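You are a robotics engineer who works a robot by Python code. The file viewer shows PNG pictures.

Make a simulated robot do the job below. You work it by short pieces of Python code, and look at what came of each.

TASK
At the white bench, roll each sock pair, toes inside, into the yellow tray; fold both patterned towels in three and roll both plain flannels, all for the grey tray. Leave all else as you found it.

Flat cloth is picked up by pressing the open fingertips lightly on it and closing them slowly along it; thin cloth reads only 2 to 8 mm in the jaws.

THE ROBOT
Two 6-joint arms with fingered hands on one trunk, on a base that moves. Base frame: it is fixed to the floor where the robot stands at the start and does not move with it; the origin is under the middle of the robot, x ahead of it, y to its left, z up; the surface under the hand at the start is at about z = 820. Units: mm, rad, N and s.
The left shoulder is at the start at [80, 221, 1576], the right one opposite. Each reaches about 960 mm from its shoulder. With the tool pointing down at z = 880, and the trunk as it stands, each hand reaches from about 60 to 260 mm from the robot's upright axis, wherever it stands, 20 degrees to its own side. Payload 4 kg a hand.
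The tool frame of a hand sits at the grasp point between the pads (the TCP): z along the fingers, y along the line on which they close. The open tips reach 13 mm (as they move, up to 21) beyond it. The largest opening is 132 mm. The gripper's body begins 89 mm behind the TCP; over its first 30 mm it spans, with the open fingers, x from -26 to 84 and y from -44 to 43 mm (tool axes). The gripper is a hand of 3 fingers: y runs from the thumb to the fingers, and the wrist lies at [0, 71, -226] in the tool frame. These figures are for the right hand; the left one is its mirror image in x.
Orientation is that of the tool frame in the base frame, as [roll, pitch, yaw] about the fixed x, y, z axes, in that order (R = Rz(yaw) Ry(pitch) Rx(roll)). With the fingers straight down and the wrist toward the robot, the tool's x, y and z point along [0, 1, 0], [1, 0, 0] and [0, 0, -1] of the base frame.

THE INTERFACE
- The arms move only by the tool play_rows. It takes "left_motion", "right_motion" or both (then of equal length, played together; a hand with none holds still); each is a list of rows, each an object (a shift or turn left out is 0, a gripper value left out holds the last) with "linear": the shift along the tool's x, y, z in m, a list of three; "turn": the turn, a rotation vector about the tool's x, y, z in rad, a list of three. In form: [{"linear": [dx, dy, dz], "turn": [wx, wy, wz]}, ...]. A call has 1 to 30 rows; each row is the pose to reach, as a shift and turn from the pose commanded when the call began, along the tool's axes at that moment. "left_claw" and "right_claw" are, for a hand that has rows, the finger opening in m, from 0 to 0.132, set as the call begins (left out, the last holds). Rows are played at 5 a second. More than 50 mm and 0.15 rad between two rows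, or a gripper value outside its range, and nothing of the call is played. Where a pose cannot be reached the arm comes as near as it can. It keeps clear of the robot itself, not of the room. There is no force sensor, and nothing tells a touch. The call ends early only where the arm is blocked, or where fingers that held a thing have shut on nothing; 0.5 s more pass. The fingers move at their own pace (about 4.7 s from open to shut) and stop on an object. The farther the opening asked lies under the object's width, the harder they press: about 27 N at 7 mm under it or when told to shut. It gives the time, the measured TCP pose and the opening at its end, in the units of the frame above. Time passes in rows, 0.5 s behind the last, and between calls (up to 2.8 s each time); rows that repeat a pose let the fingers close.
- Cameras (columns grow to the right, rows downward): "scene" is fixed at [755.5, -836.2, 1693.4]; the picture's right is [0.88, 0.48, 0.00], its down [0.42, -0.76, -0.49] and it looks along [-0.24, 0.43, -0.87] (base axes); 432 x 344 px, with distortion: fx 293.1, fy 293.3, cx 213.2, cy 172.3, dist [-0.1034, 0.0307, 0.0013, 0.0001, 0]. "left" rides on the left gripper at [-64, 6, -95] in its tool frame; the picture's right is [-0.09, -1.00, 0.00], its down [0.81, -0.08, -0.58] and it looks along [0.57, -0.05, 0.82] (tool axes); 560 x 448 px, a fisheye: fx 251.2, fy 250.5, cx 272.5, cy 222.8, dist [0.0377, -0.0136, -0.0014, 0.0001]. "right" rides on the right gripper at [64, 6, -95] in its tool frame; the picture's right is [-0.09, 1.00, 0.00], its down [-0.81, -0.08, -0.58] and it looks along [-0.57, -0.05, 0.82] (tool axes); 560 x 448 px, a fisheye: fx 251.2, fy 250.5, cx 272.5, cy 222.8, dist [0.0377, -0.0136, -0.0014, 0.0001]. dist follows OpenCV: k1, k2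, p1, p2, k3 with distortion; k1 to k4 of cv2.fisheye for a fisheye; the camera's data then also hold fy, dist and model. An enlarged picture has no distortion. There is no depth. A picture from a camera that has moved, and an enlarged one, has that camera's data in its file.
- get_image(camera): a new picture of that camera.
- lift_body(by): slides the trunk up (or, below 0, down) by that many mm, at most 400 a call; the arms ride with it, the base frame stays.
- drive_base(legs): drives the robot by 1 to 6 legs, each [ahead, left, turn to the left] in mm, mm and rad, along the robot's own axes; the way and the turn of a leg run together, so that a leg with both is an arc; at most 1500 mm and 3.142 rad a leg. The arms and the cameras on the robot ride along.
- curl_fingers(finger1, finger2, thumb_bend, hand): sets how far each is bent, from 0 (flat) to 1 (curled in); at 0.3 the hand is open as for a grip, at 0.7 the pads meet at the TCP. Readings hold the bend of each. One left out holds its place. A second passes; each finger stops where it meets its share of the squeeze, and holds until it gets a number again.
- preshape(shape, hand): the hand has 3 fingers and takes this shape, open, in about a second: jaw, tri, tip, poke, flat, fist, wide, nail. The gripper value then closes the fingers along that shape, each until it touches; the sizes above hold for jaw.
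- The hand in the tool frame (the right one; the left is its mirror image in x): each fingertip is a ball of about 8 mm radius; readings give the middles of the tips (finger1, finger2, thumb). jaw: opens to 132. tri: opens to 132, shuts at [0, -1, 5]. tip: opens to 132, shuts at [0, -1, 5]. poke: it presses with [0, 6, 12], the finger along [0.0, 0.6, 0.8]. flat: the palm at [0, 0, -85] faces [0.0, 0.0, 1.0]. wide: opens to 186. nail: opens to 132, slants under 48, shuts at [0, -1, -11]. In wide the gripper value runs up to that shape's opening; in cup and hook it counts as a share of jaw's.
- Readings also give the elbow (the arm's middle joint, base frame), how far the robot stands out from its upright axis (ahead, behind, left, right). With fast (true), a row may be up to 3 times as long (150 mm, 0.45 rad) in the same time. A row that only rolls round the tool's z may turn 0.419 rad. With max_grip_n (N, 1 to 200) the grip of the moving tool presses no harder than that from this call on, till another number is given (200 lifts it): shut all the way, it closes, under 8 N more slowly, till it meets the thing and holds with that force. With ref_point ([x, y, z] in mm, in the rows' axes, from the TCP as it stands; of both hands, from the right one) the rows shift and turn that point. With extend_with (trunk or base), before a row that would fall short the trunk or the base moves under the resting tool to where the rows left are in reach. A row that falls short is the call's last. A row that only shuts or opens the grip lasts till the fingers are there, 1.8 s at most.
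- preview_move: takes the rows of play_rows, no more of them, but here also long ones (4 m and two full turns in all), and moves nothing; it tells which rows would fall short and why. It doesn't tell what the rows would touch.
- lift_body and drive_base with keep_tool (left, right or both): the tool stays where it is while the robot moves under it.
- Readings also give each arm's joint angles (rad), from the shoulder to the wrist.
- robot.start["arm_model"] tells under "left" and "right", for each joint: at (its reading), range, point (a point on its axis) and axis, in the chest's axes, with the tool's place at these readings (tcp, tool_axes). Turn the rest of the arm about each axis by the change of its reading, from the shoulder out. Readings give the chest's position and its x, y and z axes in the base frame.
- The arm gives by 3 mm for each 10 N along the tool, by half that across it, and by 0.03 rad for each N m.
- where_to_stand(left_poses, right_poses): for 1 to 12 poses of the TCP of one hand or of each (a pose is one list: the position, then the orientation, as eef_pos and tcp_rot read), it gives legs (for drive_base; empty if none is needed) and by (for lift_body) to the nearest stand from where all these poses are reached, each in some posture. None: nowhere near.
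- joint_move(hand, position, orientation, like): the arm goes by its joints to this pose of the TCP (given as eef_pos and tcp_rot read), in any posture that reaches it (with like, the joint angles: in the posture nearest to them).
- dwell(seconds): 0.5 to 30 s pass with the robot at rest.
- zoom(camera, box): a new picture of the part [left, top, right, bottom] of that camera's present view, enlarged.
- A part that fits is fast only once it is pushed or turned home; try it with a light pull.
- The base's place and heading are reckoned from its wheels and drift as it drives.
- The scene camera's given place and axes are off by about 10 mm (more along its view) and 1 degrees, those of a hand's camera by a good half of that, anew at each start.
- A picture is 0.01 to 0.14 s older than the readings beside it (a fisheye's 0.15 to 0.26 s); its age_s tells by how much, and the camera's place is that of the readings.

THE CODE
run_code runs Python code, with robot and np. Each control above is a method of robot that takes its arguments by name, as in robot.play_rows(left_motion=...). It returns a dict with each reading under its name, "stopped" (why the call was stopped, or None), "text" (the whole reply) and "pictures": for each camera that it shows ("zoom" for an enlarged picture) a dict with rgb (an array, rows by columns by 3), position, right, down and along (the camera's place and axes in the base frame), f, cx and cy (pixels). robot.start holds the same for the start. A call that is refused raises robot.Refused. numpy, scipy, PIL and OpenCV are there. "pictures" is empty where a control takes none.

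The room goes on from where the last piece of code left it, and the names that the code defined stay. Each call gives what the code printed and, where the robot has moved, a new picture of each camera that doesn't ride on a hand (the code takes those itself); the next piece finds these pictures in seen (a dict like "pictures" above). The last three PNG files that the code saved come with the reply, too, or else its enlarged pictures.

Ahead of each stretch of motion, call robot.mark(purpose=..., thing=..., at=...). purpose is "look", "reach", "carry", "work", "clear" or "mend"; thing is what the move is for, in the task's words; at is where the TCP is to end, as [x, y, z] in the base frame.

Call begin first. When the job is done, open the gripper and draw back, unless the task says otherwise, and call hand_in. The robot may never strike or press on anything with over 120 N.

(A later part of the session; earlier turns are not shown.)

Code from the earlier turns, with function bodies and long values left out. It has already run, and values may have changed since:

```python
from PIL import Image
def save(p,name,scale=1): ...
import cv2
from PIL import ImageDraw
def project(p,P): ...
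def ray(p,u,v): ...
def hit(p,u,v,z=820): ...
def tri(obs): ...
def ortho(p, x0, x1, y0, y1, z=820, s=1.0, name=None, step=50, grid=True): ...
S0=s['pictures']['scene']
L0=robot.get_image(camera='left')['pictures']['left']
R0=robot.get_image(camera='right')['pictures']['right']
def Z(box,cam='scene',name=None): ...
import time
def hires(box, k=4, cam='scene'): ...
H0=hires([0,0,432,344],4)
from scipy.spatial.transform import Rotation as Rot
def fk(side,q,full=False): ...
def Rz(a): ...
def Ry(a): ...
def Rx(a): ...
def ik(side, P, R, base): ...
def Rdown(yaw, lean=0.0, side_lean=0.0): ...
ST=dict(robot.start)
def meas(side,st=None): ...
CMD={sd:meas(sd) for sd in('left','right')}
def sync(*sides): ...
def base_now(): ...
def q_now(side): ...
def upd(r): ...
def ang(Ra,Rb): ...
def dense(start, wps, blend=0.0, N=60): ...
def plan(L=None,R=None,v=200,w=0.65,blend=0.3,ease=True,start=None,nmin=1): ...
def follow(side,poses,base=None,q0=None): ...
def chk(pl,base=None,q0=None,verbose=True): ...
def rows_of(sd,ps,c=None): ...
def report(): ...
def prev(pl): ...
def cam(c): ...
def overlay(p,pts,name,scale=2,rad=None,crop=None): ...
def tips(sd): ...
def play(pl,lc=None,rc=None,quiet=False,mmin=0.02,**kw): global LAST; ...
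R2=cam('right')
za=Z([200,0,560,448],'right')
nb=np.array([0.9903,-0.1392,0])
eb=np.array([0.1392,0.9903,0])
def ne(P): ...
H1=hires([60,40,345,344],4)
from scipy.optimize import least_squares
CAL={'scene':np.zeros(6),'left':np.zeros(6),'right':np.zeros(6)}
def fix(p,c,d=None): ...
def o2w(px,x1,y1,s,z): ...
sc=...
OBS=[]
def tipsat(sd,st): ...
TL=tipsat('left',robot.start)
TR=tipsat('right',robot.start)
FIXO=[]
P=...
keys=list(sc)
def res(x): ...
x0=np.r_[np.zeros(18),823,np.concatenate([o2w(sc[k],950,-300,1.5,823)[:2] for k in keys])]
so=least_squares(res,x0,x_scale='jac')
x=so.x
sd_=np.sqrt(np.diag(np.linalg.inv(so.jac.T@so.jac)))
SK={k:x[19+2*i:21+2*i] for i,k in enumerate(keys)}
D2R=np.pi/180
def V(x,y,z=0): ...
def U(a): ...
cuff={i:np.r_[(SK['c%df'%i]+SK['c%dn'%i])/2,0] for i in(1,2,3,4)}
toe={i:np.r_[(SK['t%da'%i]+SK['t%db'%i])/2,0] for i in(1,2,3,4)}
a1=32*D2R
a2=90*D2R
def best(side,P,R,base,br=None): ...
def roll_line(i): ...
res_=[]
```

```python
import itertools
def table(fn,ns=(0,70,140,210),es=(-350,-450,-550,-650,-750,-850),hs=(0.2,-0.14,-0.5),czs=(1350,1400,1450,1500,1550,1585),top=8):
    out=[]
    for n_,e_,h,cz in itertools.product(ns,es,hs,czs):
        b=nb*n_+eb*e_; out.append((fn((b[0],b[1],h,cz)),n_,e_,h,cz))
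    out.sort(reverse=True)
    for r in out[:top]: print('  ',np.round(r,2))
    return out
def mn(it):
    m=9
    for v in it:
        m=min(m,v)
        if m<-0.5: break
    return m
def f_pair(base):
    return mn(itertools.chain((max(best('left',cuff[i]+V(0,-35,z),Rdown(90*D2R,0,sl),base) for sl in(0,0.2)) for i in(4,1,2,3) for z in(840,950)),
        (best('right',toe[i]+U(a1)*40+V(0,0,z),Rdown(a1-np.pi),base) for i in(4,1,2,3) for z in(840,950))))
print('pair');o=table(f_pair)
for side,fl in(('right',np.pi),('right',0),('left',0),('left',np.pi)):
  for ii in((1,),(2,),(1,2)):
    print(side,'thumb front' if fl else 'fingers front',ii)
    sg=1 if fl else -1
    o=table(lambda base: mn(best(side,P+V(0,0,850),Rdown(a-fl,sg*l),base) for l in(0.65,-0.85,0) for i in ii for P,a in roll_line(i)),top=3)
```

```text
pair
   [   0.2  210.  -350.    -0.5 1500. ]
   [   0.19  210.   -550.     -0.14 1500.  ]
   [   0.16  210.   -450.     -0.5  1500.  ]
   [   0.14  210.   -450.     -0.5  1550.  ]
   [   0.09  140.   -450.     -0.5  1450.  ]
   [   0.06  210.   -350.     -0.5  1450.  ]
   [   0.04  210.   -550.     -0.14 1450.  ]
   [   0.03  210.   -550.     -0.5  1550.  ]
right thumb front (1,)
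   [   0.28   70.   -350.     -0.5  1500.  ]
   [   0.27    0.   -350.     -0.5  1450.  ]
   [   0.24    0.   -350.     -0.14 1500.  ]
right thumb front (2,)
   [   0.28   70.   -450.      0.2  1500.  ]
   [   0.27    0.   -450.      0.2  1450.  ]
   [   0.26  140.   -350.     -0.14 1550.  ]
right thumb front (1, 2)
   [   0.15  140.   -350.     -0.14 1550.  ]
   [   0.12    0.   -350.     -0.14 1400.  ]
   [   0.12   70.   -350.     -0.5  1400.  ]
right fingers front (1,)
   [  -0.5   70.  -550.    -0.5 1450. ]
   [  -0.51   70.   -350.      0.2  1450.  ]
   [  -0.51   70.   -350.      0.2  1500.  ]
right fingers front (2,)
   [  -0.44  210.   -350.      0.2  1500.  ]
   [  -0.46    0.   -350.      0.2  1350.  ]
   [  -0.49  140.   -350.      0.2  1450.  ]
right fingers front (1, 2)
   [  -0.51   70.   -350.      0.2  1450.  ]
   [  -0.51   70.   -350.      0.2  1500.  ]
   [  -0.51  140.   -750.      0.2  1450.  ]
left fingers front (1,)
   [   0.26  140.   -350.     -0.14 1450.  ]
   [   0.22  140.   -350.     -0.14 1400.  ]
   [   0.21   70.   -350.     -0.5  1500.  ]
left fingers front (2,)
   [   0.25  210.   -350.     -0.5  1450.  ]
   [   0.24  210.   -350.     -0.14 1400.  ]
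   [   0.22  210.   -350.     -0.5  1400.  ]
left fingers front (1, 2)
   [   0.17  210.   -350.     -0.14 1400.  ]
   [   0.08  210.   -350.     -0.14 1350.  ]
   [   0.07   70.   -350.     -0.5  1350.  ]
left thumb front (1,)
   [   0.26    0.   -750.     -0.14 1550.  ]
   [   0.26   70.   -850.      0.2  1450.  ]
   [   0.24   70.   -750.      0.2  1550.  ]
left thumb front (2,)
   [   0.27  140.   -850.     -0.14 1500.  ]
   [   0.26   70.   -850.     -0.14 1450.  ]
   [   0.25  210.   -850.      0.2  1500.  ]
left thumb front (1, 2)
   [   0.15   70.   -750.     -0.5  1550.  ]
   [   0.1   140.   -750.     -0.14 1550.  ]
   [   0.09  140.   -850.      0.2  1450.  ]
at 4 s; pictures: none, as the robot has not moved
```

```python
def f_pair(base):
    return mn(itertools.chain((best('left',cuff[i]+V(0,-35,z),Rdown(90*D2R),base) for i in(4,2) for z in(838,980)),
        (best('right',toe[i]+U(a1)*40+V(0,0,z),Rdown(a1-np.pi),base) for i in(4,2) for z in(838,980))))
kw=dict(ns=(170,210,240),es=(-350,-400,-450,-500,-550,-600),hs=(0.05,-0.14,-0.3,-0.5),czs=(1400,1450,1475,1500,1530,1560,1585))
print('pair');op=table(f_pair,**kw)
print('roll2');o2=table(lambda base: mn(best('right',P+V(0,0,850),Rdown(a-np.pi,l),base) for l in(0.65,-0.85,0) for P,a in roll_line(2)),**kw)
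print('roll3');o3=table(lambda base: mn(best('right',P+V(0,0,850),Rdown(a-np.pi,l),base) for l in(0.65,-0.85,0) for P,a in roll_line(3)),**kw)
def bystand(o):
    d={}
    for m,n_,e_,h,cz in o: d.setdefault((n_,e_,h),(m,cz))
    return d
dp,d2,d3=map(bystand,(op,o2,o3))
for k in sorted(dp,key=lambda k:-min(dp[k][0],d2[k][0],d3[k][0]))[:10]: print(k,np.round(dp[k],2),np.round(d2[k],2),np.round(d3[k],2))
```

```text
pair
   [   0.39  240.   -500.     -0.5  1560.  ]
   [   0.36  240.   -450.     -0.5  1560.  ]
   [   0.35  210.   -450.     -0.5  1530.  ]
   [   0.33  240.   -400.     -0.5  1530.  ]
   [   0.33  210.   -500.     -0.5  1530.  ]
   [   0.31  240.   -450.     -0.5  1530.  ]
   [   0.31  240.   -500.     -0.5  1530.  ]
   [   0.31  210.   -400.     -0.5  1500.  ]
roll2
   [   0.29  210.   -400.     -0.5  1500.  ]
   [   0.28  210.   -400.     -0.3  1530.  ]
   [   0.27  170.   -400.     -0.3  1500.  ]
   [   0.27  240.   -350.     -0.5  1560.  ]
   [   0.27  170.   -400.     -0.14 1530.  ]
   [   0.27  240.   -400.     -0.5  1500.  ]
   [   0.26  210.   -400.     -0.5  1475.  ]
   [   0.26  170.   -400.     -0.5  1450.  ]
roll3
   [   0.27  210.   -450.      0.05 1500.  ]
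   [   0.27  240.   -400.     -0.3  1475.  ]
   [   0.27  210.   -500.      0.05 1450.  ]
   [   0.26  240.   -450.     -0.14 1450.  ]
   [   0.25  240.   -450.     -0.14 1475.  ]
   [   0.25  240.   -450.      0.05 1500.  ]
   [   0.25  240.   -500.      0.05 1450.  ]
   [   0.25  170.   -450.      0.05 1450.  ]
(240, -400, -0.5) [   0.33 1530.  ] [   0.27 1500.  ] [   0.2 1400. ]
(240, -400, -0.3) [   0.18 1500.  ] [   0.18 1560.  ] [   0.27 1475.  ]
(240, -350, -0.3) [   0.17 1475.  ] [   0.17 1585.  ] [   0.18 1475.  ]
(240, -450, -0.3) [   0.16 1500.  ] [   0.16 1450.  ] [   0.15 1400.  ]
(240, -350, -0.5) [   0.3 1530. ] [   0.27 1560.  ] [   0.15 1400.  ]
(210, -400, -0.3) [   0.1 1450. ] [   0.28 1530.  ] [   0.18 1400.  ]
(210, -450, -0.3) [   0.13 1475.  ] [   0.19 1450.  ] [   0.06 1400.  ]
(210, -350, -0.3) [   0.04 1400.  ] [   0.23 1560.  ] [   0.12 1400.  ]
(240, -450, -0.14) [   0.04 1475.  ] [   0.14 1530.  ] [   0.26 1450.  ]
(240, -500, -0.14) [   0.03 1475.  ] [   0.03 1450.  ] [   0.12 1400.  ]
at 4 s; pictures: none, as the robot has not moved
```

```python
b=nb*210+eb*-400; B1=(b[0],b[1],-0.5,1500)
def rel(pose,Bfrom,Bto):
    P,R=pose; Rr=Rz(Bto[2]-Bfrom[2])
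    return (Rr@(P-V(Bfrom[0],Bfrom[1],Bfrom[3]))+V(Bto[0],Bto[1],Bto[3]),Rr@R)
gL=(cuff[4]+V(0,-38,915),Rdown(90*D2R)); gR=(toe[4]+U(a1)*45+V(0,0,915),Rdown(a1-np.pi))
pL=rel(gL,B1,base_now());pR=rel(gR,B1,base_now()); print(pL[0],pR[0])
pl=plan(L=[([470,-20,965],Rdown(0.5,-0.15)),([560,70,995],Rdown(1.2,-0.1)),pL],R=[([190,-480,960],Rdown(-0.3,-0.25)),([450,-330,1000],Rdown(-1.2,-0.2)),pR],v=235,w=0.72)
r_=chk(pl); prev(pl)
q0={sd:r_[sd][1] for sd in r_}
W=[]
for P,a in roll_line(2):
    for l in(0.65,-0.85): W.append((P+V(0,0,850),Rdown(a-np.pi,l)))
p2=plan(R=W,start={'right':gR},blend=0); chk(p2,B1,q0)
for w_ in W: print([ (q.round(2).tolist(),round(m,2)) for q,m,e in ik('right',*w_,B1) if m>0])
```

```text
[662.56953014 180.10122611 990.7       ] [ 659.12725307 -125.49375005  990.7       ]
left rows 19 min margin 0.00 at 0 [-0.63  0.34  1.12  0.44 -2.    0.73] end [ 0.04  0.49  1.06  0.65 -1.26  1.92] max dq 0.10 elbow zmin 1225
right rows 19 min margin -0.19 at 7 [ 0.67 -0.17  1.89  0.04 -2.2   0.07] end [-0.06  0.48  1.08  0.62 -1.2   2.02] max dq 0.32 elbow zmin 1199
right hand would fall short: row 6, 7, 8, 9, 10, 11, 12, 13, 14, 15, 16, 17, 18, 19 (row 6: joint 5 at its end (1 is at the shoulder); short by 23.0 mm and 0.07 rad; another posture of the arm reaches the last pose; with extend_with the robot looks for a place from which the rows are in reach)
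left fingertips at the last pose, as now bent (base frame): [[637.0, 252.0, 986.0], [616.0, 240.0, 986.0], [698.0, 115.0, 987.0]]
right fingertips at the last pose, as now bent (base frame): [[632.0, -194.0, 987.0], [611.0, -183.0, 987.0], [694.0, -59.0, 987.0]]
right rows 116 min margin 0.29 at 79 [-0.24  0.25  0.96  1.27 -1.72  1.15] end [-1.21  0.63  0.55 -0.12 -1.28  2.32] max dq 0.21 elbow zmin 1123
[([0.59, -0.39, 1.61, 1.33, -1.57, 1.22], np.float64(0.44)), ([0.59, -0.39, 1.61, -1.81, 1.57, -1.92], np.float64(0.44))]
[([-0.46, -0.03, 1.5, -0.09, -1.6, 2.55], np.float64(0.41))]
[([0.04, -0.33, 1.57, 1.49, -1.06, 1.32], np.float64(0.83)), ([0.04, -0.33, 1.57, -1.65, 1.06, -1.82], np.float64(0.83))]
[([-0.61, 0.27, 1.13, -0.07, -1.53, 2.7], np.float64(0.3))]
[([-0.08, -0.02, 1.29, 1.38, -1.42, 1.29], np.float64(0.58)), ([-0.08, -0.02, 1.29, -1.76, 1.42, -1.85], np.float64(0.58))]
[([-0.78, 0.34, 1.02, -0.11, -1.47, 2.37], np.float64(0.54))]
[([-0.24, 0.25, 0.95, 1.27, -1.72, 1.15], np.float64(0.29)), ([-0.24, 0.25, 0.95, -1.87, 1.72, -1.99], np.float64(0.29))]
[([-0.96, 0.27, 1.12, -0.14, -1.46, 2.05], np.float64(0.54))]
[([-0.6, 0.21, 1.01, 1.39, -1.4, 1.24], np.float64(0.6)), ([-0.6, 0.21, 1.01, -1.75, 1.4, -1.9], np.float64(0.6))]
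[([-1.21, 0.63, 0.55, -0.12, -1.28, 2.32], np.float64(0.34))]
at 4 s; pictures: scene
```

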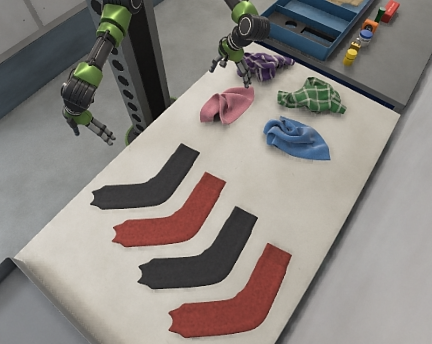

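```python
pl=plan(L=[([470,-20,965],Rdown(0.5,-0.15)),([560,70,995],Rdown(1.2,-0.1)),pL],R=[([200,-480,940],Rdown(-0.3,-0.5)),([450,-330,980],Rdown(-1.2,-0.3)),pR],v=235,w=0.72)
r_=chk(pl)
def lowest(sd,pl,op=132):
    pts=np.array([[12,op/2+8,13],[-12,op/2+8,13],[0,-op/2-8,13]])
    return [(P+pts@R.T) for P,R in pl[sd]]
for T in lowest('right',pl)[:9]: i=T[:,2].argmin(); print(ne(T[i]),T[i,2].round(),ne(T[0]),T[0,2].round())
if r_['right'][0]>0.02:
    robot.mark(purpose='reach',thing='far red sock',at=gR[0].tolist())
    play(pl,lc=55,rc=55,mmin=-0.01)
    bn=base_now(); x_,y_,h_=ST['robot x, y, heading']
    d=Rz(-h_)@(V(B1[0],B1[1])-V(x_,y_)); print(d,B1[2]-h_)
```

```text
left rows 20 min margin 0.00 at 0 [-0.63  0.34  1.12  0.44 -2.    0.73] end [ 0.04  0.49  1.06  0.65 -1.26  1.92] max dq 0.08 elbow zmin 1225
right rows 20 min margin 0.02 at 9 [ 0.49 -0.18  1.87  0.16 -1.98  0.45] end [-0.06  0.48  1.08  0.62 -1.2   2.02] max dq 0.33 elbow zmin 1199
[  90. -504.] 847.0 [ 226. -447.] 864.0
[ 105. -495.] 853.0 [ 243. -447.] 877.0
[ 128. -481.] 863.0 [ 268. -447.] 899.0
[ 155. -465.] 873.0 [ 294. -447.] 922.0
[ 185. -448.] 884.0 [ 320. -445.] 944.0
[ 220. -420.] 895.0 [ 352. -436.] 960.0
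[ 257. -386.] 904.0 [ 385. -422.] 969.0
[ 294. -350.] 912.0 [ 418. -404.] 974.0
[ 332. -314.] 920.0 [ 449. -386.] 978.0
  left [661.  180.6 990.8] err [-1.6  0.5  0.1] 0.003 w 54.7 q [ 0.04  0.47  1.1   0.65 -1.28  1.93] |  right [ 657.8 -124.8  991.8] err [-1.3  0.7  1.1] 0.005 w 55.2 q [-0.06  0.45  1.13  0.61 -1.21  2.04] | t 9.6
[ 150.53340407 -425.0517835     0.        ] -0.498
at 10 s; pictures: scene
```

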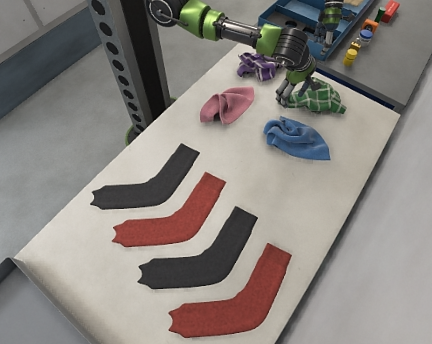

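```python
L3=cam('left');R3=cam('right')
save(L3,'z1.png',2);save(R3,'z2.png',2)
r=upd(robot.drive_base(legs=[[177,-265,-0.498]])); print(r['stopped'],ST['robot x, y, heading'],ST['time'])
x_,y_,h_=ST['robot x, y, heading']
d=Rz(-h_)@(V(B1[0],B1[1])-V(x_,y_)); print(d)
if np.linalg.norm(d)<220 and not r['stopped']:
    r=upd(robot.drive_base(legs=[[float(d[0]),float(d[1]),0.0]])); print(r['stopped'],ST['robot x, y, heading'],ST['time'])
    r=upd(robot.lift_body(by=-76)); sync(); print(r['text'])
```

```text
None [102.7, -305.2, -0.493] 12.6
[100.54293719 -82.37775656   0.        ]
None [150.3, -426.3, -0.491] 14.8
time: 16.3
left_eef_pos: [818.2, -578.7, 915.8]
left_tcp_rot: [-3.14, 0.0, -3.136]
left_width: 54.7
left_shape: jaw
left_bend: [0.53, 0.53, 0.53]
left_fingertips: [[-11.8, 35.2, 5.1], [12.2, 35.1, 4.5], [0.5, -35.9, 5.1]]
left_joint angles: [0.042, 0.466, 0.0, 1.105, 0.649, -1.281, 1.925]
left_elbow: [507.0, -357.0, 1182.0]
right_eef_pos: [670.3, -846.4, 916.2]
right_tcp_rot: [3.14, -0.007, -1.005]
right_width: 55.2
right_shape: jaw
right_bend: [0.54, 0.54, 0.53]
right_fingertips: [[12.1, 34.8, 5.2], [-12.4, 35.3, 4.6], [0.4, -37.2, 3.9]]
right_joint angles: [-0.066, 0.449, 0.0, 1.134, 0.607, -1.215, 2.037]
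right_elbow: [295.0, -740.0, 1178.0]
trunk travel left (down, up): [-752.0, 88.0]
robot x, y, heading: [150.3, -426.4, -0.491]
stands out: [740.0, 290.0, 300.0, 300.0]
chest position: [154.1, -428.2, 1499.6]
chest axes: [[0.8814, -0.4723, -0.0033], [0.4723, 0.8814, -0.0002], [0.003, -0.0014, 1.0]]
at 16 s; pictures: scene, z1.png, z2.png
```

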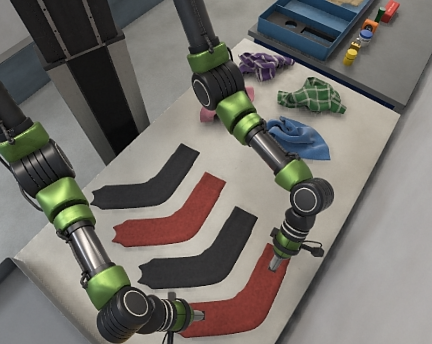

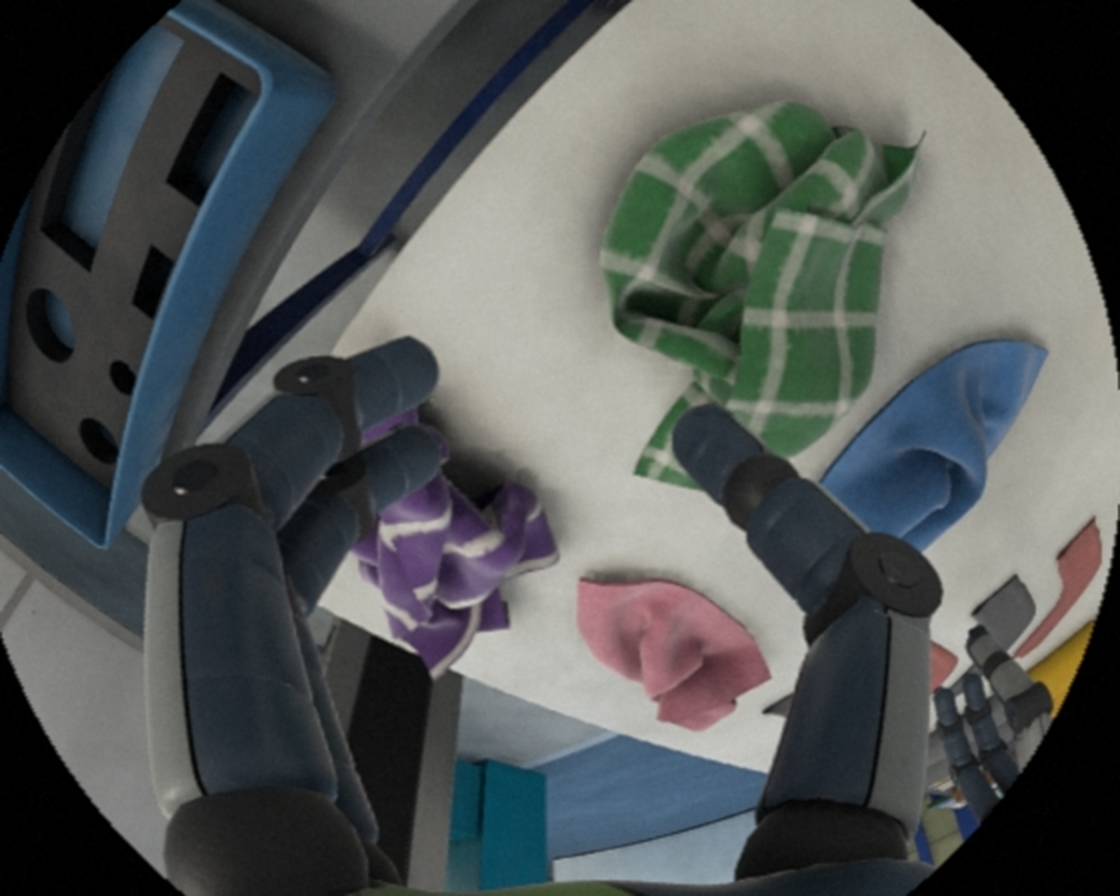

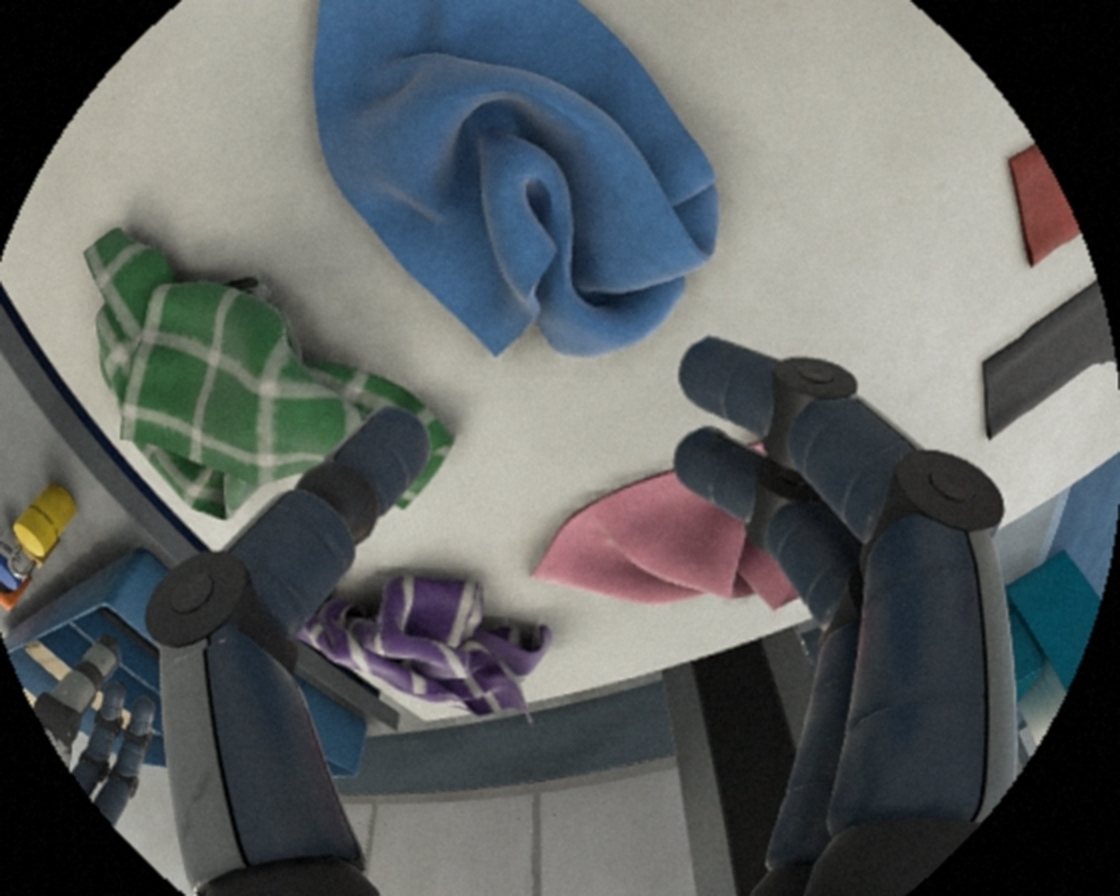

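```python
L4=cam('left');R4=cam('right')
def orthos(ps,x0,x1,y0,y1,z,s,name,step=20,marks=()):
    ims=[]
    for p in ps:
        ortho(p,x0,x1,y0,y1,z=z,s=s,name='tmp.png',step=step); I=Image.open('tmp.png').copy(); D=ImageDraw.Draw(I)
        for m in marks:
            u,v=(y1-m[1])*s,(x1-m[0])*s; D.ellipse([u-3,v-3,u+3,v+3],outline=(255,255,0))
        ims.append(I)
    O=Image.new('RGB',(sum(i.width for i in ims),ims[0].height)); x=0
    for i in ims: O.paste(i,(x,0)); x+=i.width
    import os; os.remove('tmp.png'); O.save(name)
orthos([fix(L4,'left')],600,900,-750,-440,823.3,3,'o1.png',marks=SK.values())
orthos([fix(R4,'right')],450,780,-960,-700,823.3,3,'o2.png',marks=SK.values())
Image.fromarray(np.hstack([L4['rgb'],R4['rgb']])).resize((1680,672),Image.LANCZOS).save('z1.png')
```

```text
at 16 s; pictures: o1.png, o2.png, z1.png
```

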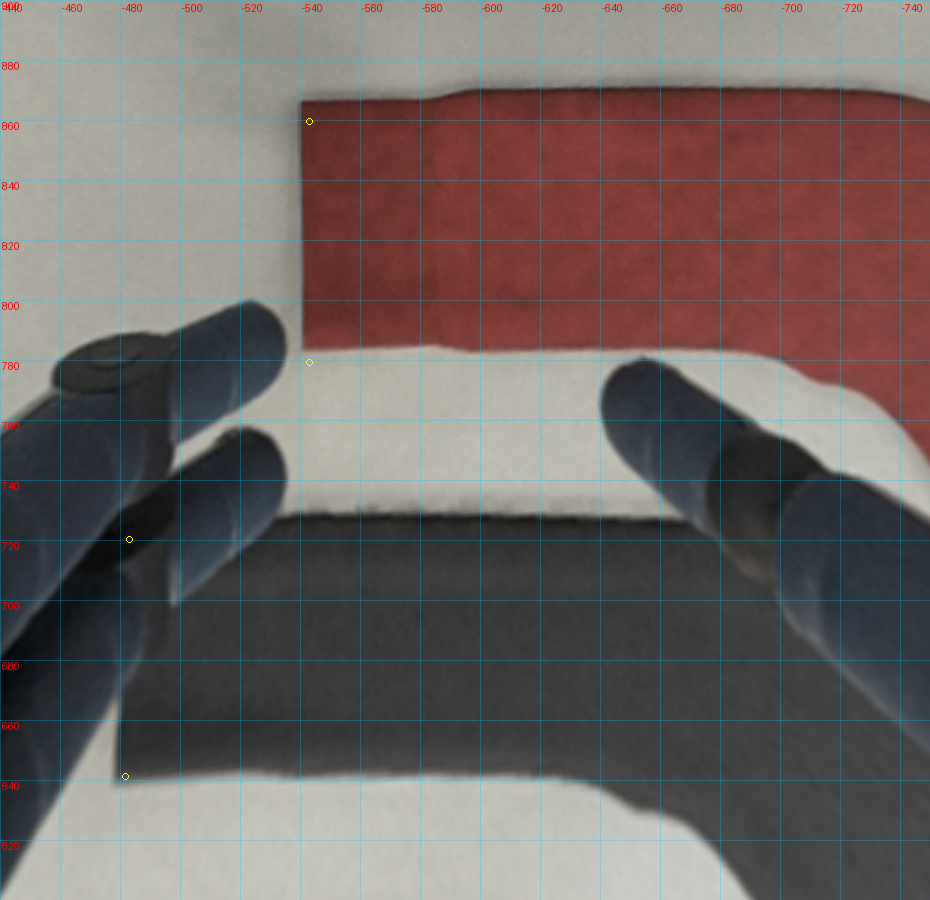

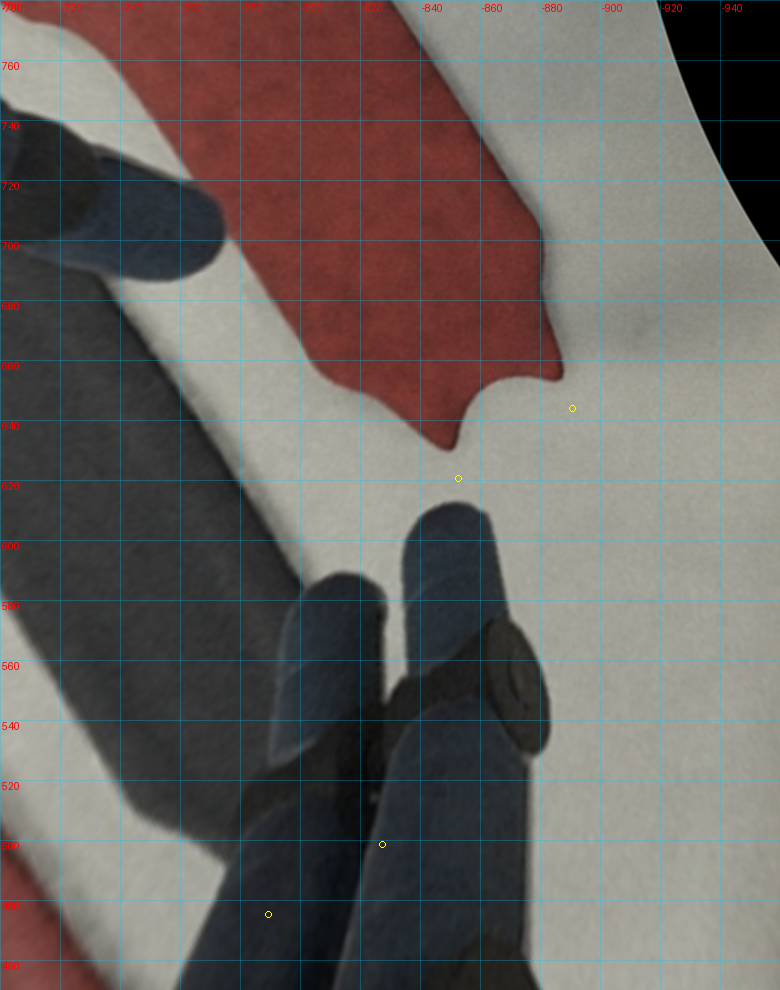

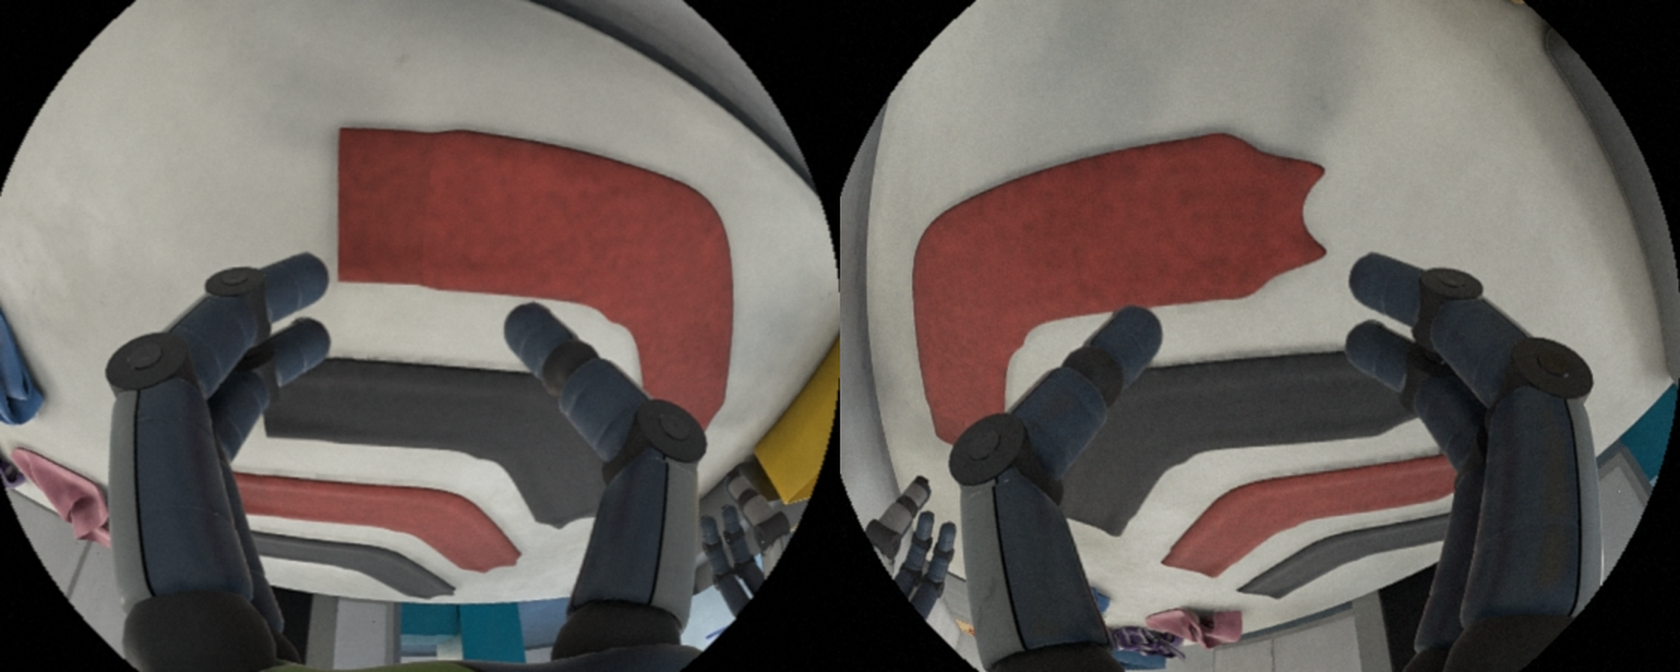

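```python
OB2=[]
for k,px in {'c4f':(301,101),'c4n':(303,349),'c3n':(115,785)}.items(): OB2.append((k,'left',L4,project(fix(L4,'left'),o2w(px,900,-440,3,823.3)),0.6))
for k,px in {'t2b':(521,560),'t2a':(485,572),'t1b':(455,594)}.items(): OB2.append((k,'left',L4,(np.array(px)+.5)/1.5-.5,1.2))
for k,px in {'t4a':(451,450),'t4b':(561,379)}.items(): OB2.append((k,'right',R4,project(fix(R4,'right'),o2w(px,780,-700,3,823.3)),0.8))
for k,px in {'c2f':(1161,565),'c2n':(1215,577),'c3n':(1115,536),'c1f':(1237,590),'c1n':(1275,597)}.items(): OB2.append((k,'right',R4,(np.array(px)-[840,0]+.5)/1.5-.5,1.2))
for k,px in {'c2f':(1010,159),'c2n':(1032,266),'c1f':(984,364),'c1n':(990,438)}.items(): OBS.append((k,'right',R3,(np.array(px)+.5)/2-.5,1.0))
for k,px in {'c4f':(1094,518),'c3f':(1015,575),'c3n':(975,612)}.items(): OBS.append((k,'left',L3,(np.array(px)+.5)/2-.5,1.5))
PIV=V(500,-500)
def drift(P,d): return Rz(d[2])@(P-PIV)+PIV+V(d[0],d[1])
def res2(x):
    r=[res(x[:-3])]; D={'right':x[6:12],'left':x[12:18]}; pts={k:np.r_[x[19+2*i:21+2*i],x[18]] for i,k in enumerate(keys)}
    for k,c,p,uv,sg in OB2: r.append((project(fix(p,c,D[c]),drift(pts[k],x[-3:]))-uv)/sg)
    return np.concatenate(r)
so=least_squares(res2,np.r_[x[:51],8,3,0],x_scale='jac',loss='soft_l1'); x=so.x; sd_=np.sqrt(np.diag(np.linalg.inv(so.jac.T@so.jac)))
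print(so.cost,x[:19].round(4),x[-3:].round(4),sd_[:19].round(4),sd_[-3:]); print(so.fun[19:].round(1))
CAL.update(scene=x[:6],right=x[6:12],left=x[12:18]); DR=x[-3:].copy()
SK0={k:x[19+2*i:21+2*i] for i,k in enumerate(keys)}
SK={k:drift(np.r_[v,0],DR)[:2] for k,v in SK0.items()}
cuff={i:np.r_[(SK['c%df'%i]+SK['c%dn'%i])/2,0] for i in(1,2,3,4)}
toe={i:np.r_[(SK['t%da'%i]+SK['t%db'%i])/2,0] for i in(1,2,3,4)}
print({i:(cuff[i].round(1),toe[i].round(1)) for i in cuff})
def sfix(p):
    q=fix(p,'scene'); q['position']=drift(q['position'],DR)
    for k in('right','down','along'): q[k]=Rz(DR[2])@q[k]
    return q
def scene_box(x0,x1,y0,y1,z0=820,z1=900,k=4):
    C=np.array([[a,b_,c] for a in(x0,x1) for b_ in(y0,y1) for c in(z0,z1)],float); uv=project(sfix(S0),C); uv=uv[uv[:,0]>-5000]
    return sfix(hires([uv[:,0].min(),uv[:,1].min(),uv[:,0].max(),uv[:,1].max()],k))
def hc(c): return fix(cam(c),c)
```

```text
43.23691963167703 [  8.1519  -4.8704   2.7268  -0.0057  -0.0084   0.0109  -2.9398  -1.2651   8.3222  -0.0017   0.0073   0.0026  -2.3292   0.3979   2.0056   0.0019   0.0002
   0.0075 824.4174] [ 7.1166 -0.5881  0.0084] [3.797  3.591  1.6054 0.0036 0.0039 0.0022 0.5821 0.4126 0.5117 0.0023 0.0028 0.0017 0.8732 0.6105 0.7367 0.0041 0.004  0.003  0.8096] [1.12895333 1.05187488 0.00289171]
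[-0.3 -0.5 -0.   1.5 -0.3 -0.2 -0.6  0.1 -0.  -0.2  0.   1.8  0.1 -0.5 -0.3 -0.1 -0.1 -1.2  0.6  0.6 -0.1 -0.4 -0.  -0.2  1.1  0.1 -0.5 -0.1  0.   0.2  0.4
 -0.3 -0.  -0.3 -0.2 -0.4  0.1 -0.1  0.2  1.4  0.9  0.3 -2.5 -1.5  0.5  1.   0.4  1.7  0.2  0.6 -1.4  0.2  0.2  2.  -0.4  1.1 -0.2 -0.1  0.4  0.1  0.5 -0.2
  0.7  0.2 -0.9 -0.2  0.3 -0.6 -1.4  0.6  0.5 -0.7  0.6 -0.4 -1.5  0.2  0.1  0.  -0.8 -0.3 -0.3 -0.1 -0.6  0.4  0.6  0.2  0.7 -0.1 -0.2  0.6 -0.   1.   0.3
  0.1  0.1  0.1 -0.1 -0.3  0.8  0.1 -0.2  0.7 -0.3 -0.8  0.6 -5.1 -3.6  3.   0.1  0.4 -0.6  0.7 -0.3  0.2  0.3 -0.4 -0.5 -2.1  1.3 -2.3  3.  -2.4 -0.9 -0.5
  3.3 -1.2]
{1: (array([ 405.3, -359.8,    0. ]), array([ 215.3, -687.5,    0. ])), 2: (array([ 540.9, -419.2,    0. ]), array([ 356.4, -748.9,    0. ])), 3: (array([ 686.5, -481. ,    0. ]), array([ 496.7, -807.6,    0. ])), 4: (array([ 825.4, -540.9,    0. ]), array([ 642. , -869.2,    0. ]))}
at 16 s; pictures: none, as the robot has not moved
```

```python
a1=32.5*D2R;a2=90.4*D2R
RL=Rdown(a2);RR=Rdown(a1-np.pi)
cL=cuff[4]-U(a2)*48; cR=toe[4]+U(a1)*60
pl=plan(L=[(cL+V(0,0,845),RL),(cL+V(0,0,835),RL)],R=[(cR+V(0,0,845),RR),(cR+V(0,0,835),RR)],v=90)
chk(pl)
robot.mark(purpose='reach',thing='far red sock',at=(cR+V(0,0,835)).tolist())
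play(pl)
def both(name='z1.png',sc=1.5):
    global PL,PR
    PL=hc('left');PR=hc('right')
    Image.fromarray(np.hstack([PL['rgb'],PR['rgb']])).resize((int(1120*sc),int(448*sc)),Image.LANCZOS).save(name)
both()
for sd in('left','right'): print(ST[sd+'_fingertips'],tips(sd).round(1))
```

```text
left rows 8 min margin 0.35 at 7 [ 0.02  0.64  0.56  0.76 -0.99  1.68] end [ 0.02  0.64  0.56  0.76 -0.99  1.68] max dq 0.11 elbow zmin 1184
right rows 8 min margin 0.34 at 7 [-0.09  0.64  0.55  0.74 -0.9   1.79] end [-0.09  0.64  0.55  0.74 -0.9   1.79] max dq 0.12 elbow zmin 1180
  left [ 826.3 -589.9  836.2] err [ 0.6 -1.   1.2] 0.004 w 55.0 q [ 0.03  0.62  0.59  0.75 -1.    1.68] |  right [ 693.4 -837.1  835.8] err [ 0.8 -0.2  0.8] 0.003 w 55.2 q [-0.09  0.64  0.57  0.74 -0.91  1.8 ] | t 18.4
[[-12.1, 36.5, 4.2], [12.5, 35.5, 5.6], [0.5, -35.9, 5.1]] [[ 838.3 -553.4  832. ]
 [ 813.7 -554.5  830.5]
 [ 825.9 -625.8  831.2]]
[[12.1, 34.8, 5.2], [-12.4, 35.3, 4.6], [0.4, -37.2, 3.9]] [[ 670.5 -866.   830.5]
 [ 657.  -845.6  831.2]
 [ 725.  -817.5  832. ]]
at 18 s; pictures: scene, z1.png
```

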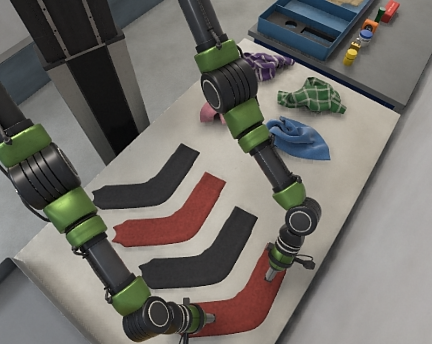

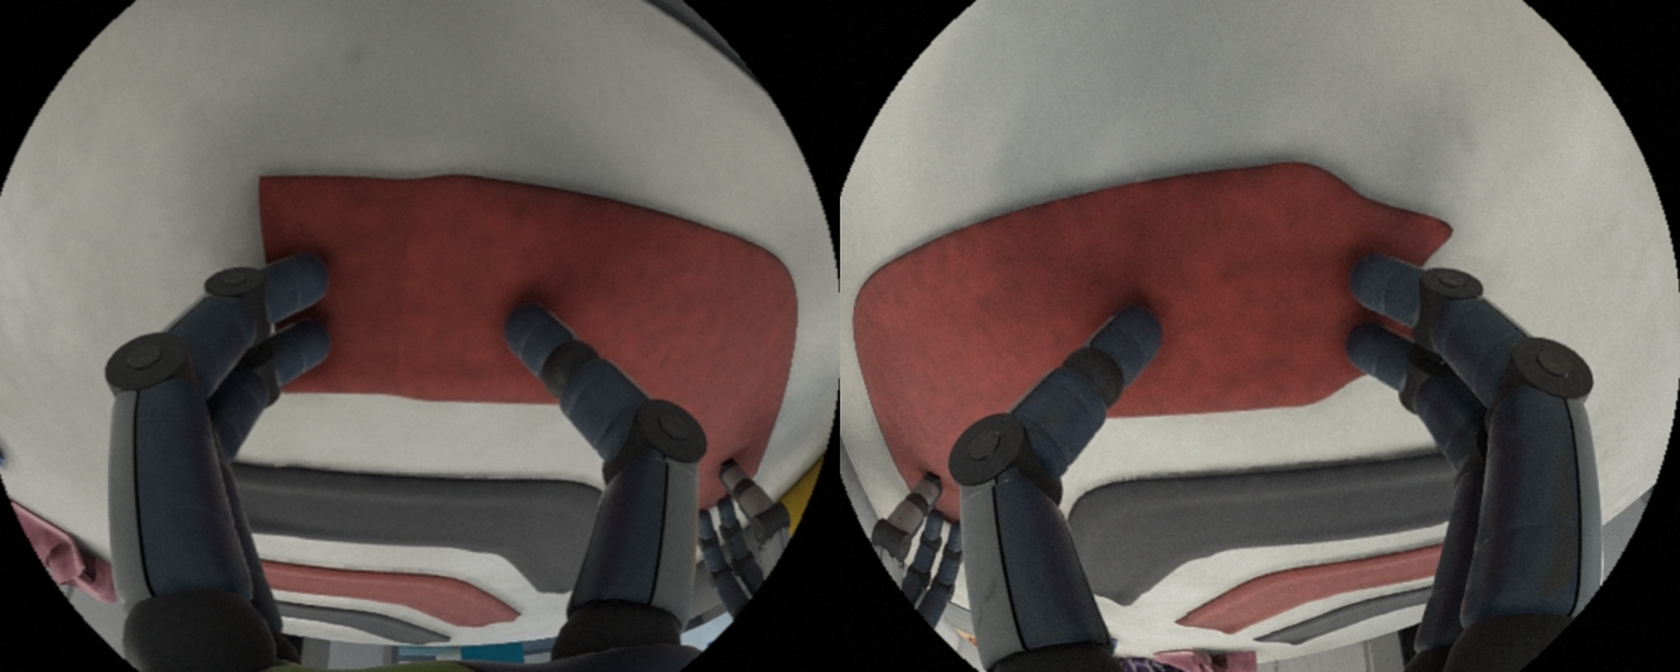

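```python
def zoomat(c,P,half=50,name=None):
    p=hc(c) if c!='scene' else sfix(S0); u,v=project(p,np.array(P,float)); W0,H0_=(432,344) if c=='scene' else (560,448)
    l=int(np.clip(u-half*1.25,0,W0-2.5*half));t=int(np.clip(v-half,0,H0_-2*half))
    z=Z([l,t,l+int(2.5*half),t+int(2*half)],c); z=fix(z,c) if False else z
    if name: save(z,name)
    return z
def side(*ims,name='z1.png',sc=1.0):
    ims=[i['rgb'] if isinstance(i,dict) else i for i in ims]; h=max(i.shape[0] for i in ims)
    ims=[cv2.resize(i,(int(i.shape[1]*h/i.shape[0]*sc),int(h*sc)),interpolation=cv2.INTER_CUBIC) for i in ims]
    Image.fromarray(np.hstack(ims)).save(name)
side(zoomat('left',tips('right')[2],40),zoomat('right',tips('left')[2],40),zoomat('scene',tips('left')[2],30))
```

```text
at 18 s; pictures: z1.png
```

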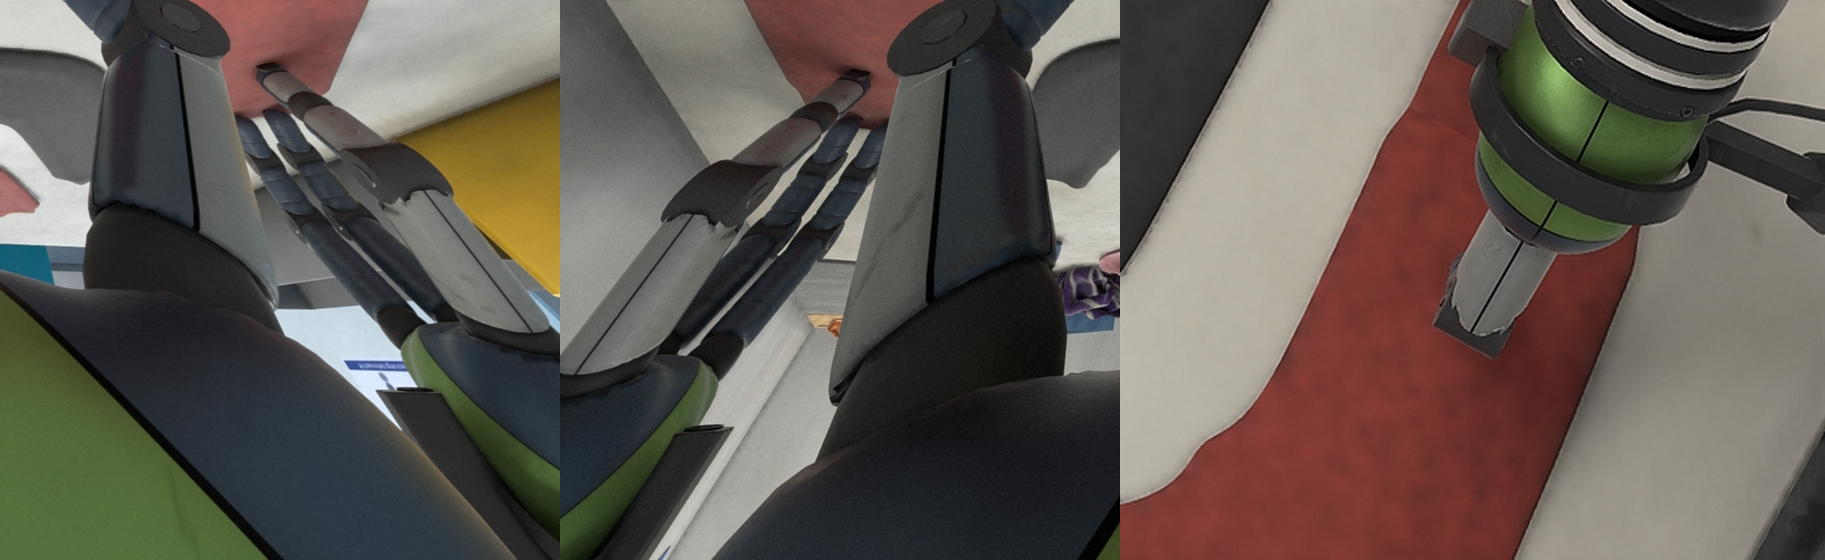

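```python
def lin(sd,dP,n,first=None,hold=0):
    P,R=CMD[sd]; out=[]
    for i in range(1,n+1): out.append((P+(V(0,0) if first is None else first)+np.array(dP,float)*i/n,R))
    return out+[out[-1]]*hold
pl={'left':lin('left',-U(a2)*23,9,V(0,0,-1.5),1),'right':lin('right',U(a1)*23,9,V(0,0,-1.5),1)}
robot.mark(purpose='reach',thing='far red sock',at=pl['right'][-1][0].tolist())
t0=time.time(); play(pl,lc=0,rc=0,max_grip_n=15); print(time.time()-t0)
both()
for sd in('left','right'): print(ST[sd+'_fingertips'],tips(sd).round(1))
```

```text
left rows 10 min margin 0.05 at 8 [-0.01  0.79  0.26  0.83 -0.86  1.58] end [-0.01  0.79  0.26  0.83 -0.86  1.58] max dq 0.07 elbow zmin 1228
right rows 10 min margin -9.00 at 7 [-0.12  0.8   0.23  0.84 -0.77  1.66] end [-0.12  0.8   0.23  0.84 -0.77  1.66] max dq 0.10 elbow zmin 1230
Traceback (most recent call last):
  File "code23", line 8, in <module>
    t0=time.time(); play(pl,lc=0,rc=0,max_grip_n=15); print(time.time()-t0)
                    ~~~~^^^^^^^^^^^^^^^^^^^^^^^^^^^^
  File "code10", line 9, in play
    chk(pl); raise RuntimeError('margin')
             ^^^^^^^^^^^^^^^^^^^^^^^^^^^^
RuntimeError: margin
at 18 s; pictures: none, as the robot has not moved
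```

```python
r=upd(robot.lift_body(by=-35,keep_tool='both')); print(r['stopped']); report()
CMDold=dict(CMD)
```

```text
None
  left [ 826.2 -589.6  836.6] err [ 0.5 -0.7  1.6] 0.004 w 54.7 q [ 0.03  0.55  0.84  0.69 -1.13  1.81] |  right [ 693.1 -836.8  836.2] err [0.5 0.1 1.2] 0.003 w 54.7 q [-0.1   0.56  0.82  0.66 -1.04  1.93] | t 19.9
at 20 s; pictures: scene
```

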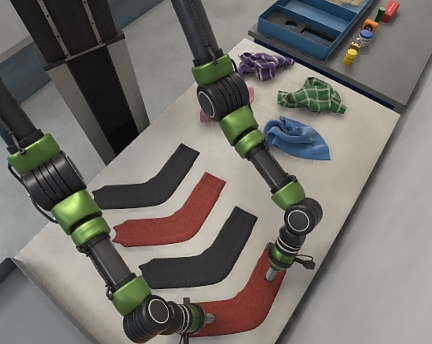

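```python
sync()
pl={'left':lin('left',-U(a2)*23,9,V(0,0,-2.7),1),'right':lin('right',U(a1)*23,9,V(0,0,-2.5),1)}
t0=time.time(); play(pl,lc=0,rc=0,max_grip_n=15); print(time.time()-t0)
both()
for sd in('left','right'): print(ST[sd+'_fingertips'],tips(sd).round(1))
```

```text
left [ 826.8 -612.5  837. ] err [0.4 0.1 3.1] 0.006 w 0.0 q [-0.    0.6   0.74  0.7  -1.07  1.81] |  right [ 712.9 -824.3  836.7] err [0.4 0.1 3. ] 0.006 w 0.0 q [-0.13  0.63  0.7   0.68 -0.97  1.92] | t 22.5
8.74328064918518
[[-11.9, 7.4, 5.5], [12.3, 8.3, 6.1], [0.5, -10.5, 4.8]] [[ 838.7 -605.1  831.5]
 [ 814.5 -604.3  830.8]
 [ 826.4 -623.   832.3]]
[[12.0, 6.5, 5.3], [-11.6, 7.3, 6.2], [-0.1, -10.6, 4.5]] [[ 713.9 -837.9  831.4]
 [ 700.5 -818.4  830.5]
 [ 721.8 -818.5  832.2]]
at 23 s; pictures: scene, z1.png
```

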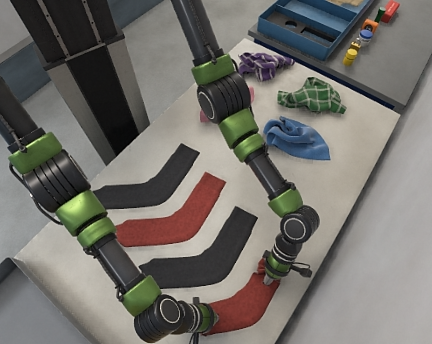

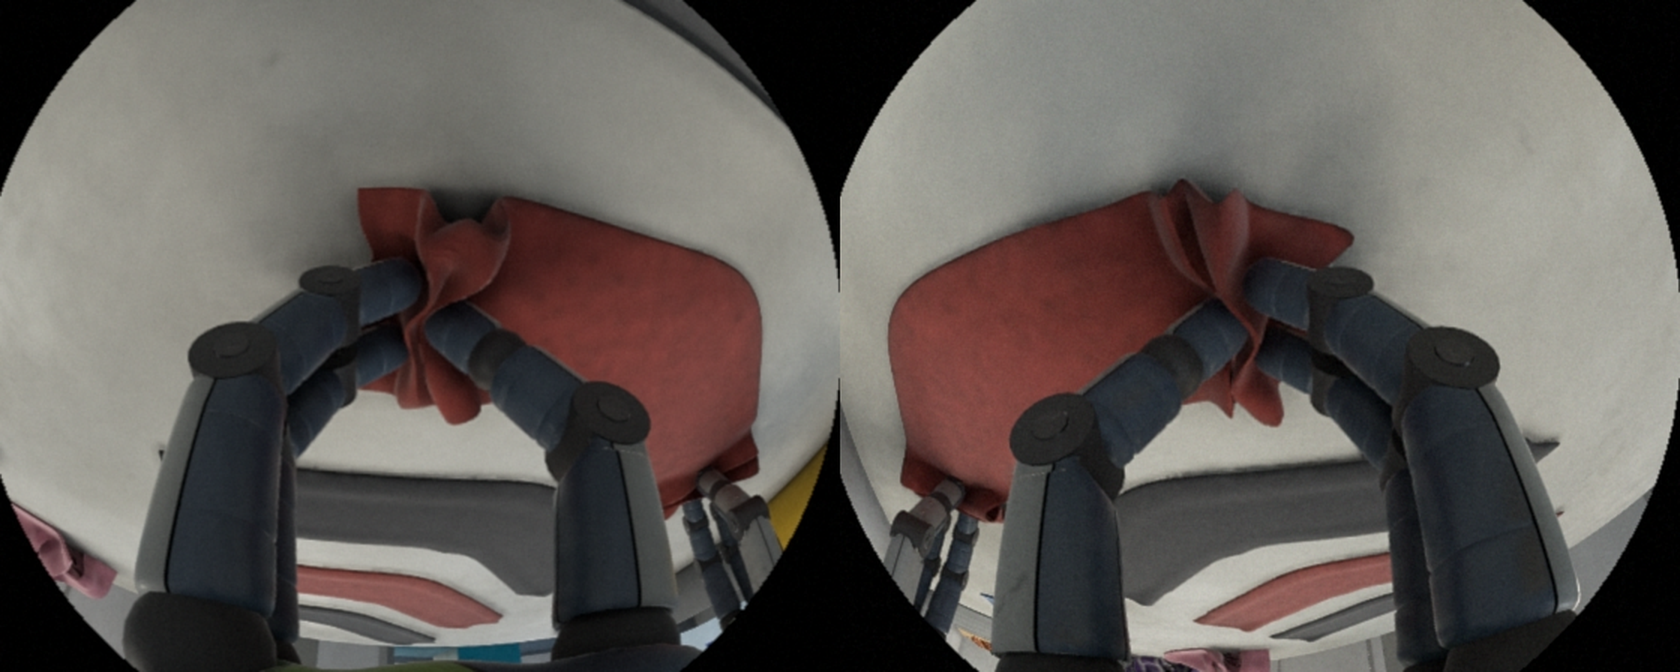

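```python
dL=cuff[2]-cuff[4]; dR=toe[2]-toe[4]; cvx=V(0.883,-0.469)
PL0=CMD['left'][0]*[1,1,0];PR0=CMD['right'][0]*[1,1,0]
tL=PL0+dL;tR=PR0+dR
pl=plan(L=[(PL0+V(0,0,965),RL),(tL+cvx*85+V(0,0,970),RL)],R=[(PR0+V(0,0,965),RR),(tR+cvx*85+V(0,0,970),RR)],v=150,blend=0.2)
chk(pl)
robot.mark(purpose='carry',thing='far red sock onto its mate',at=(tR+V(0,0,840)).tolist())
play(pl); both()
Hs=scene_box(350,750,-850,-380,820,1000); save(Hs,'z2.png')
```

```text
left rows 14 min margin 0.45 at 12 [-0.09 -0.02  2.02  0.56 -1.56  2.28] end [-0.09 -0.04  2.04  0.56 -1.56  2.29] max dq 0.16 elbow zmin 1088
right rows 14 min margin 0.47 at 13 [-0.12 -0.04  2.04  0.54 -1.54  2.32] end [-0.12 -0.04  2.04  0.54 -1.54  2.32] max dq 0.16 elbow zmin 1088
  left [ 616.4 -530.8  968.1] err [-0.6 -0.  -1.9] 0.004 w 0.0 q [-0.09 -0.05  2.05  0.57 -1.56  2.28] |  right [ 500.9 -743.9  967.1] err [-1.1  0.1 -2.9] 0.003 w 0.0 q [-0.13 -0.05  2.04  0.55 -1.53  2.32] | t 26.6
at 27 s; pictures: scene, z1.png, z2.png
```

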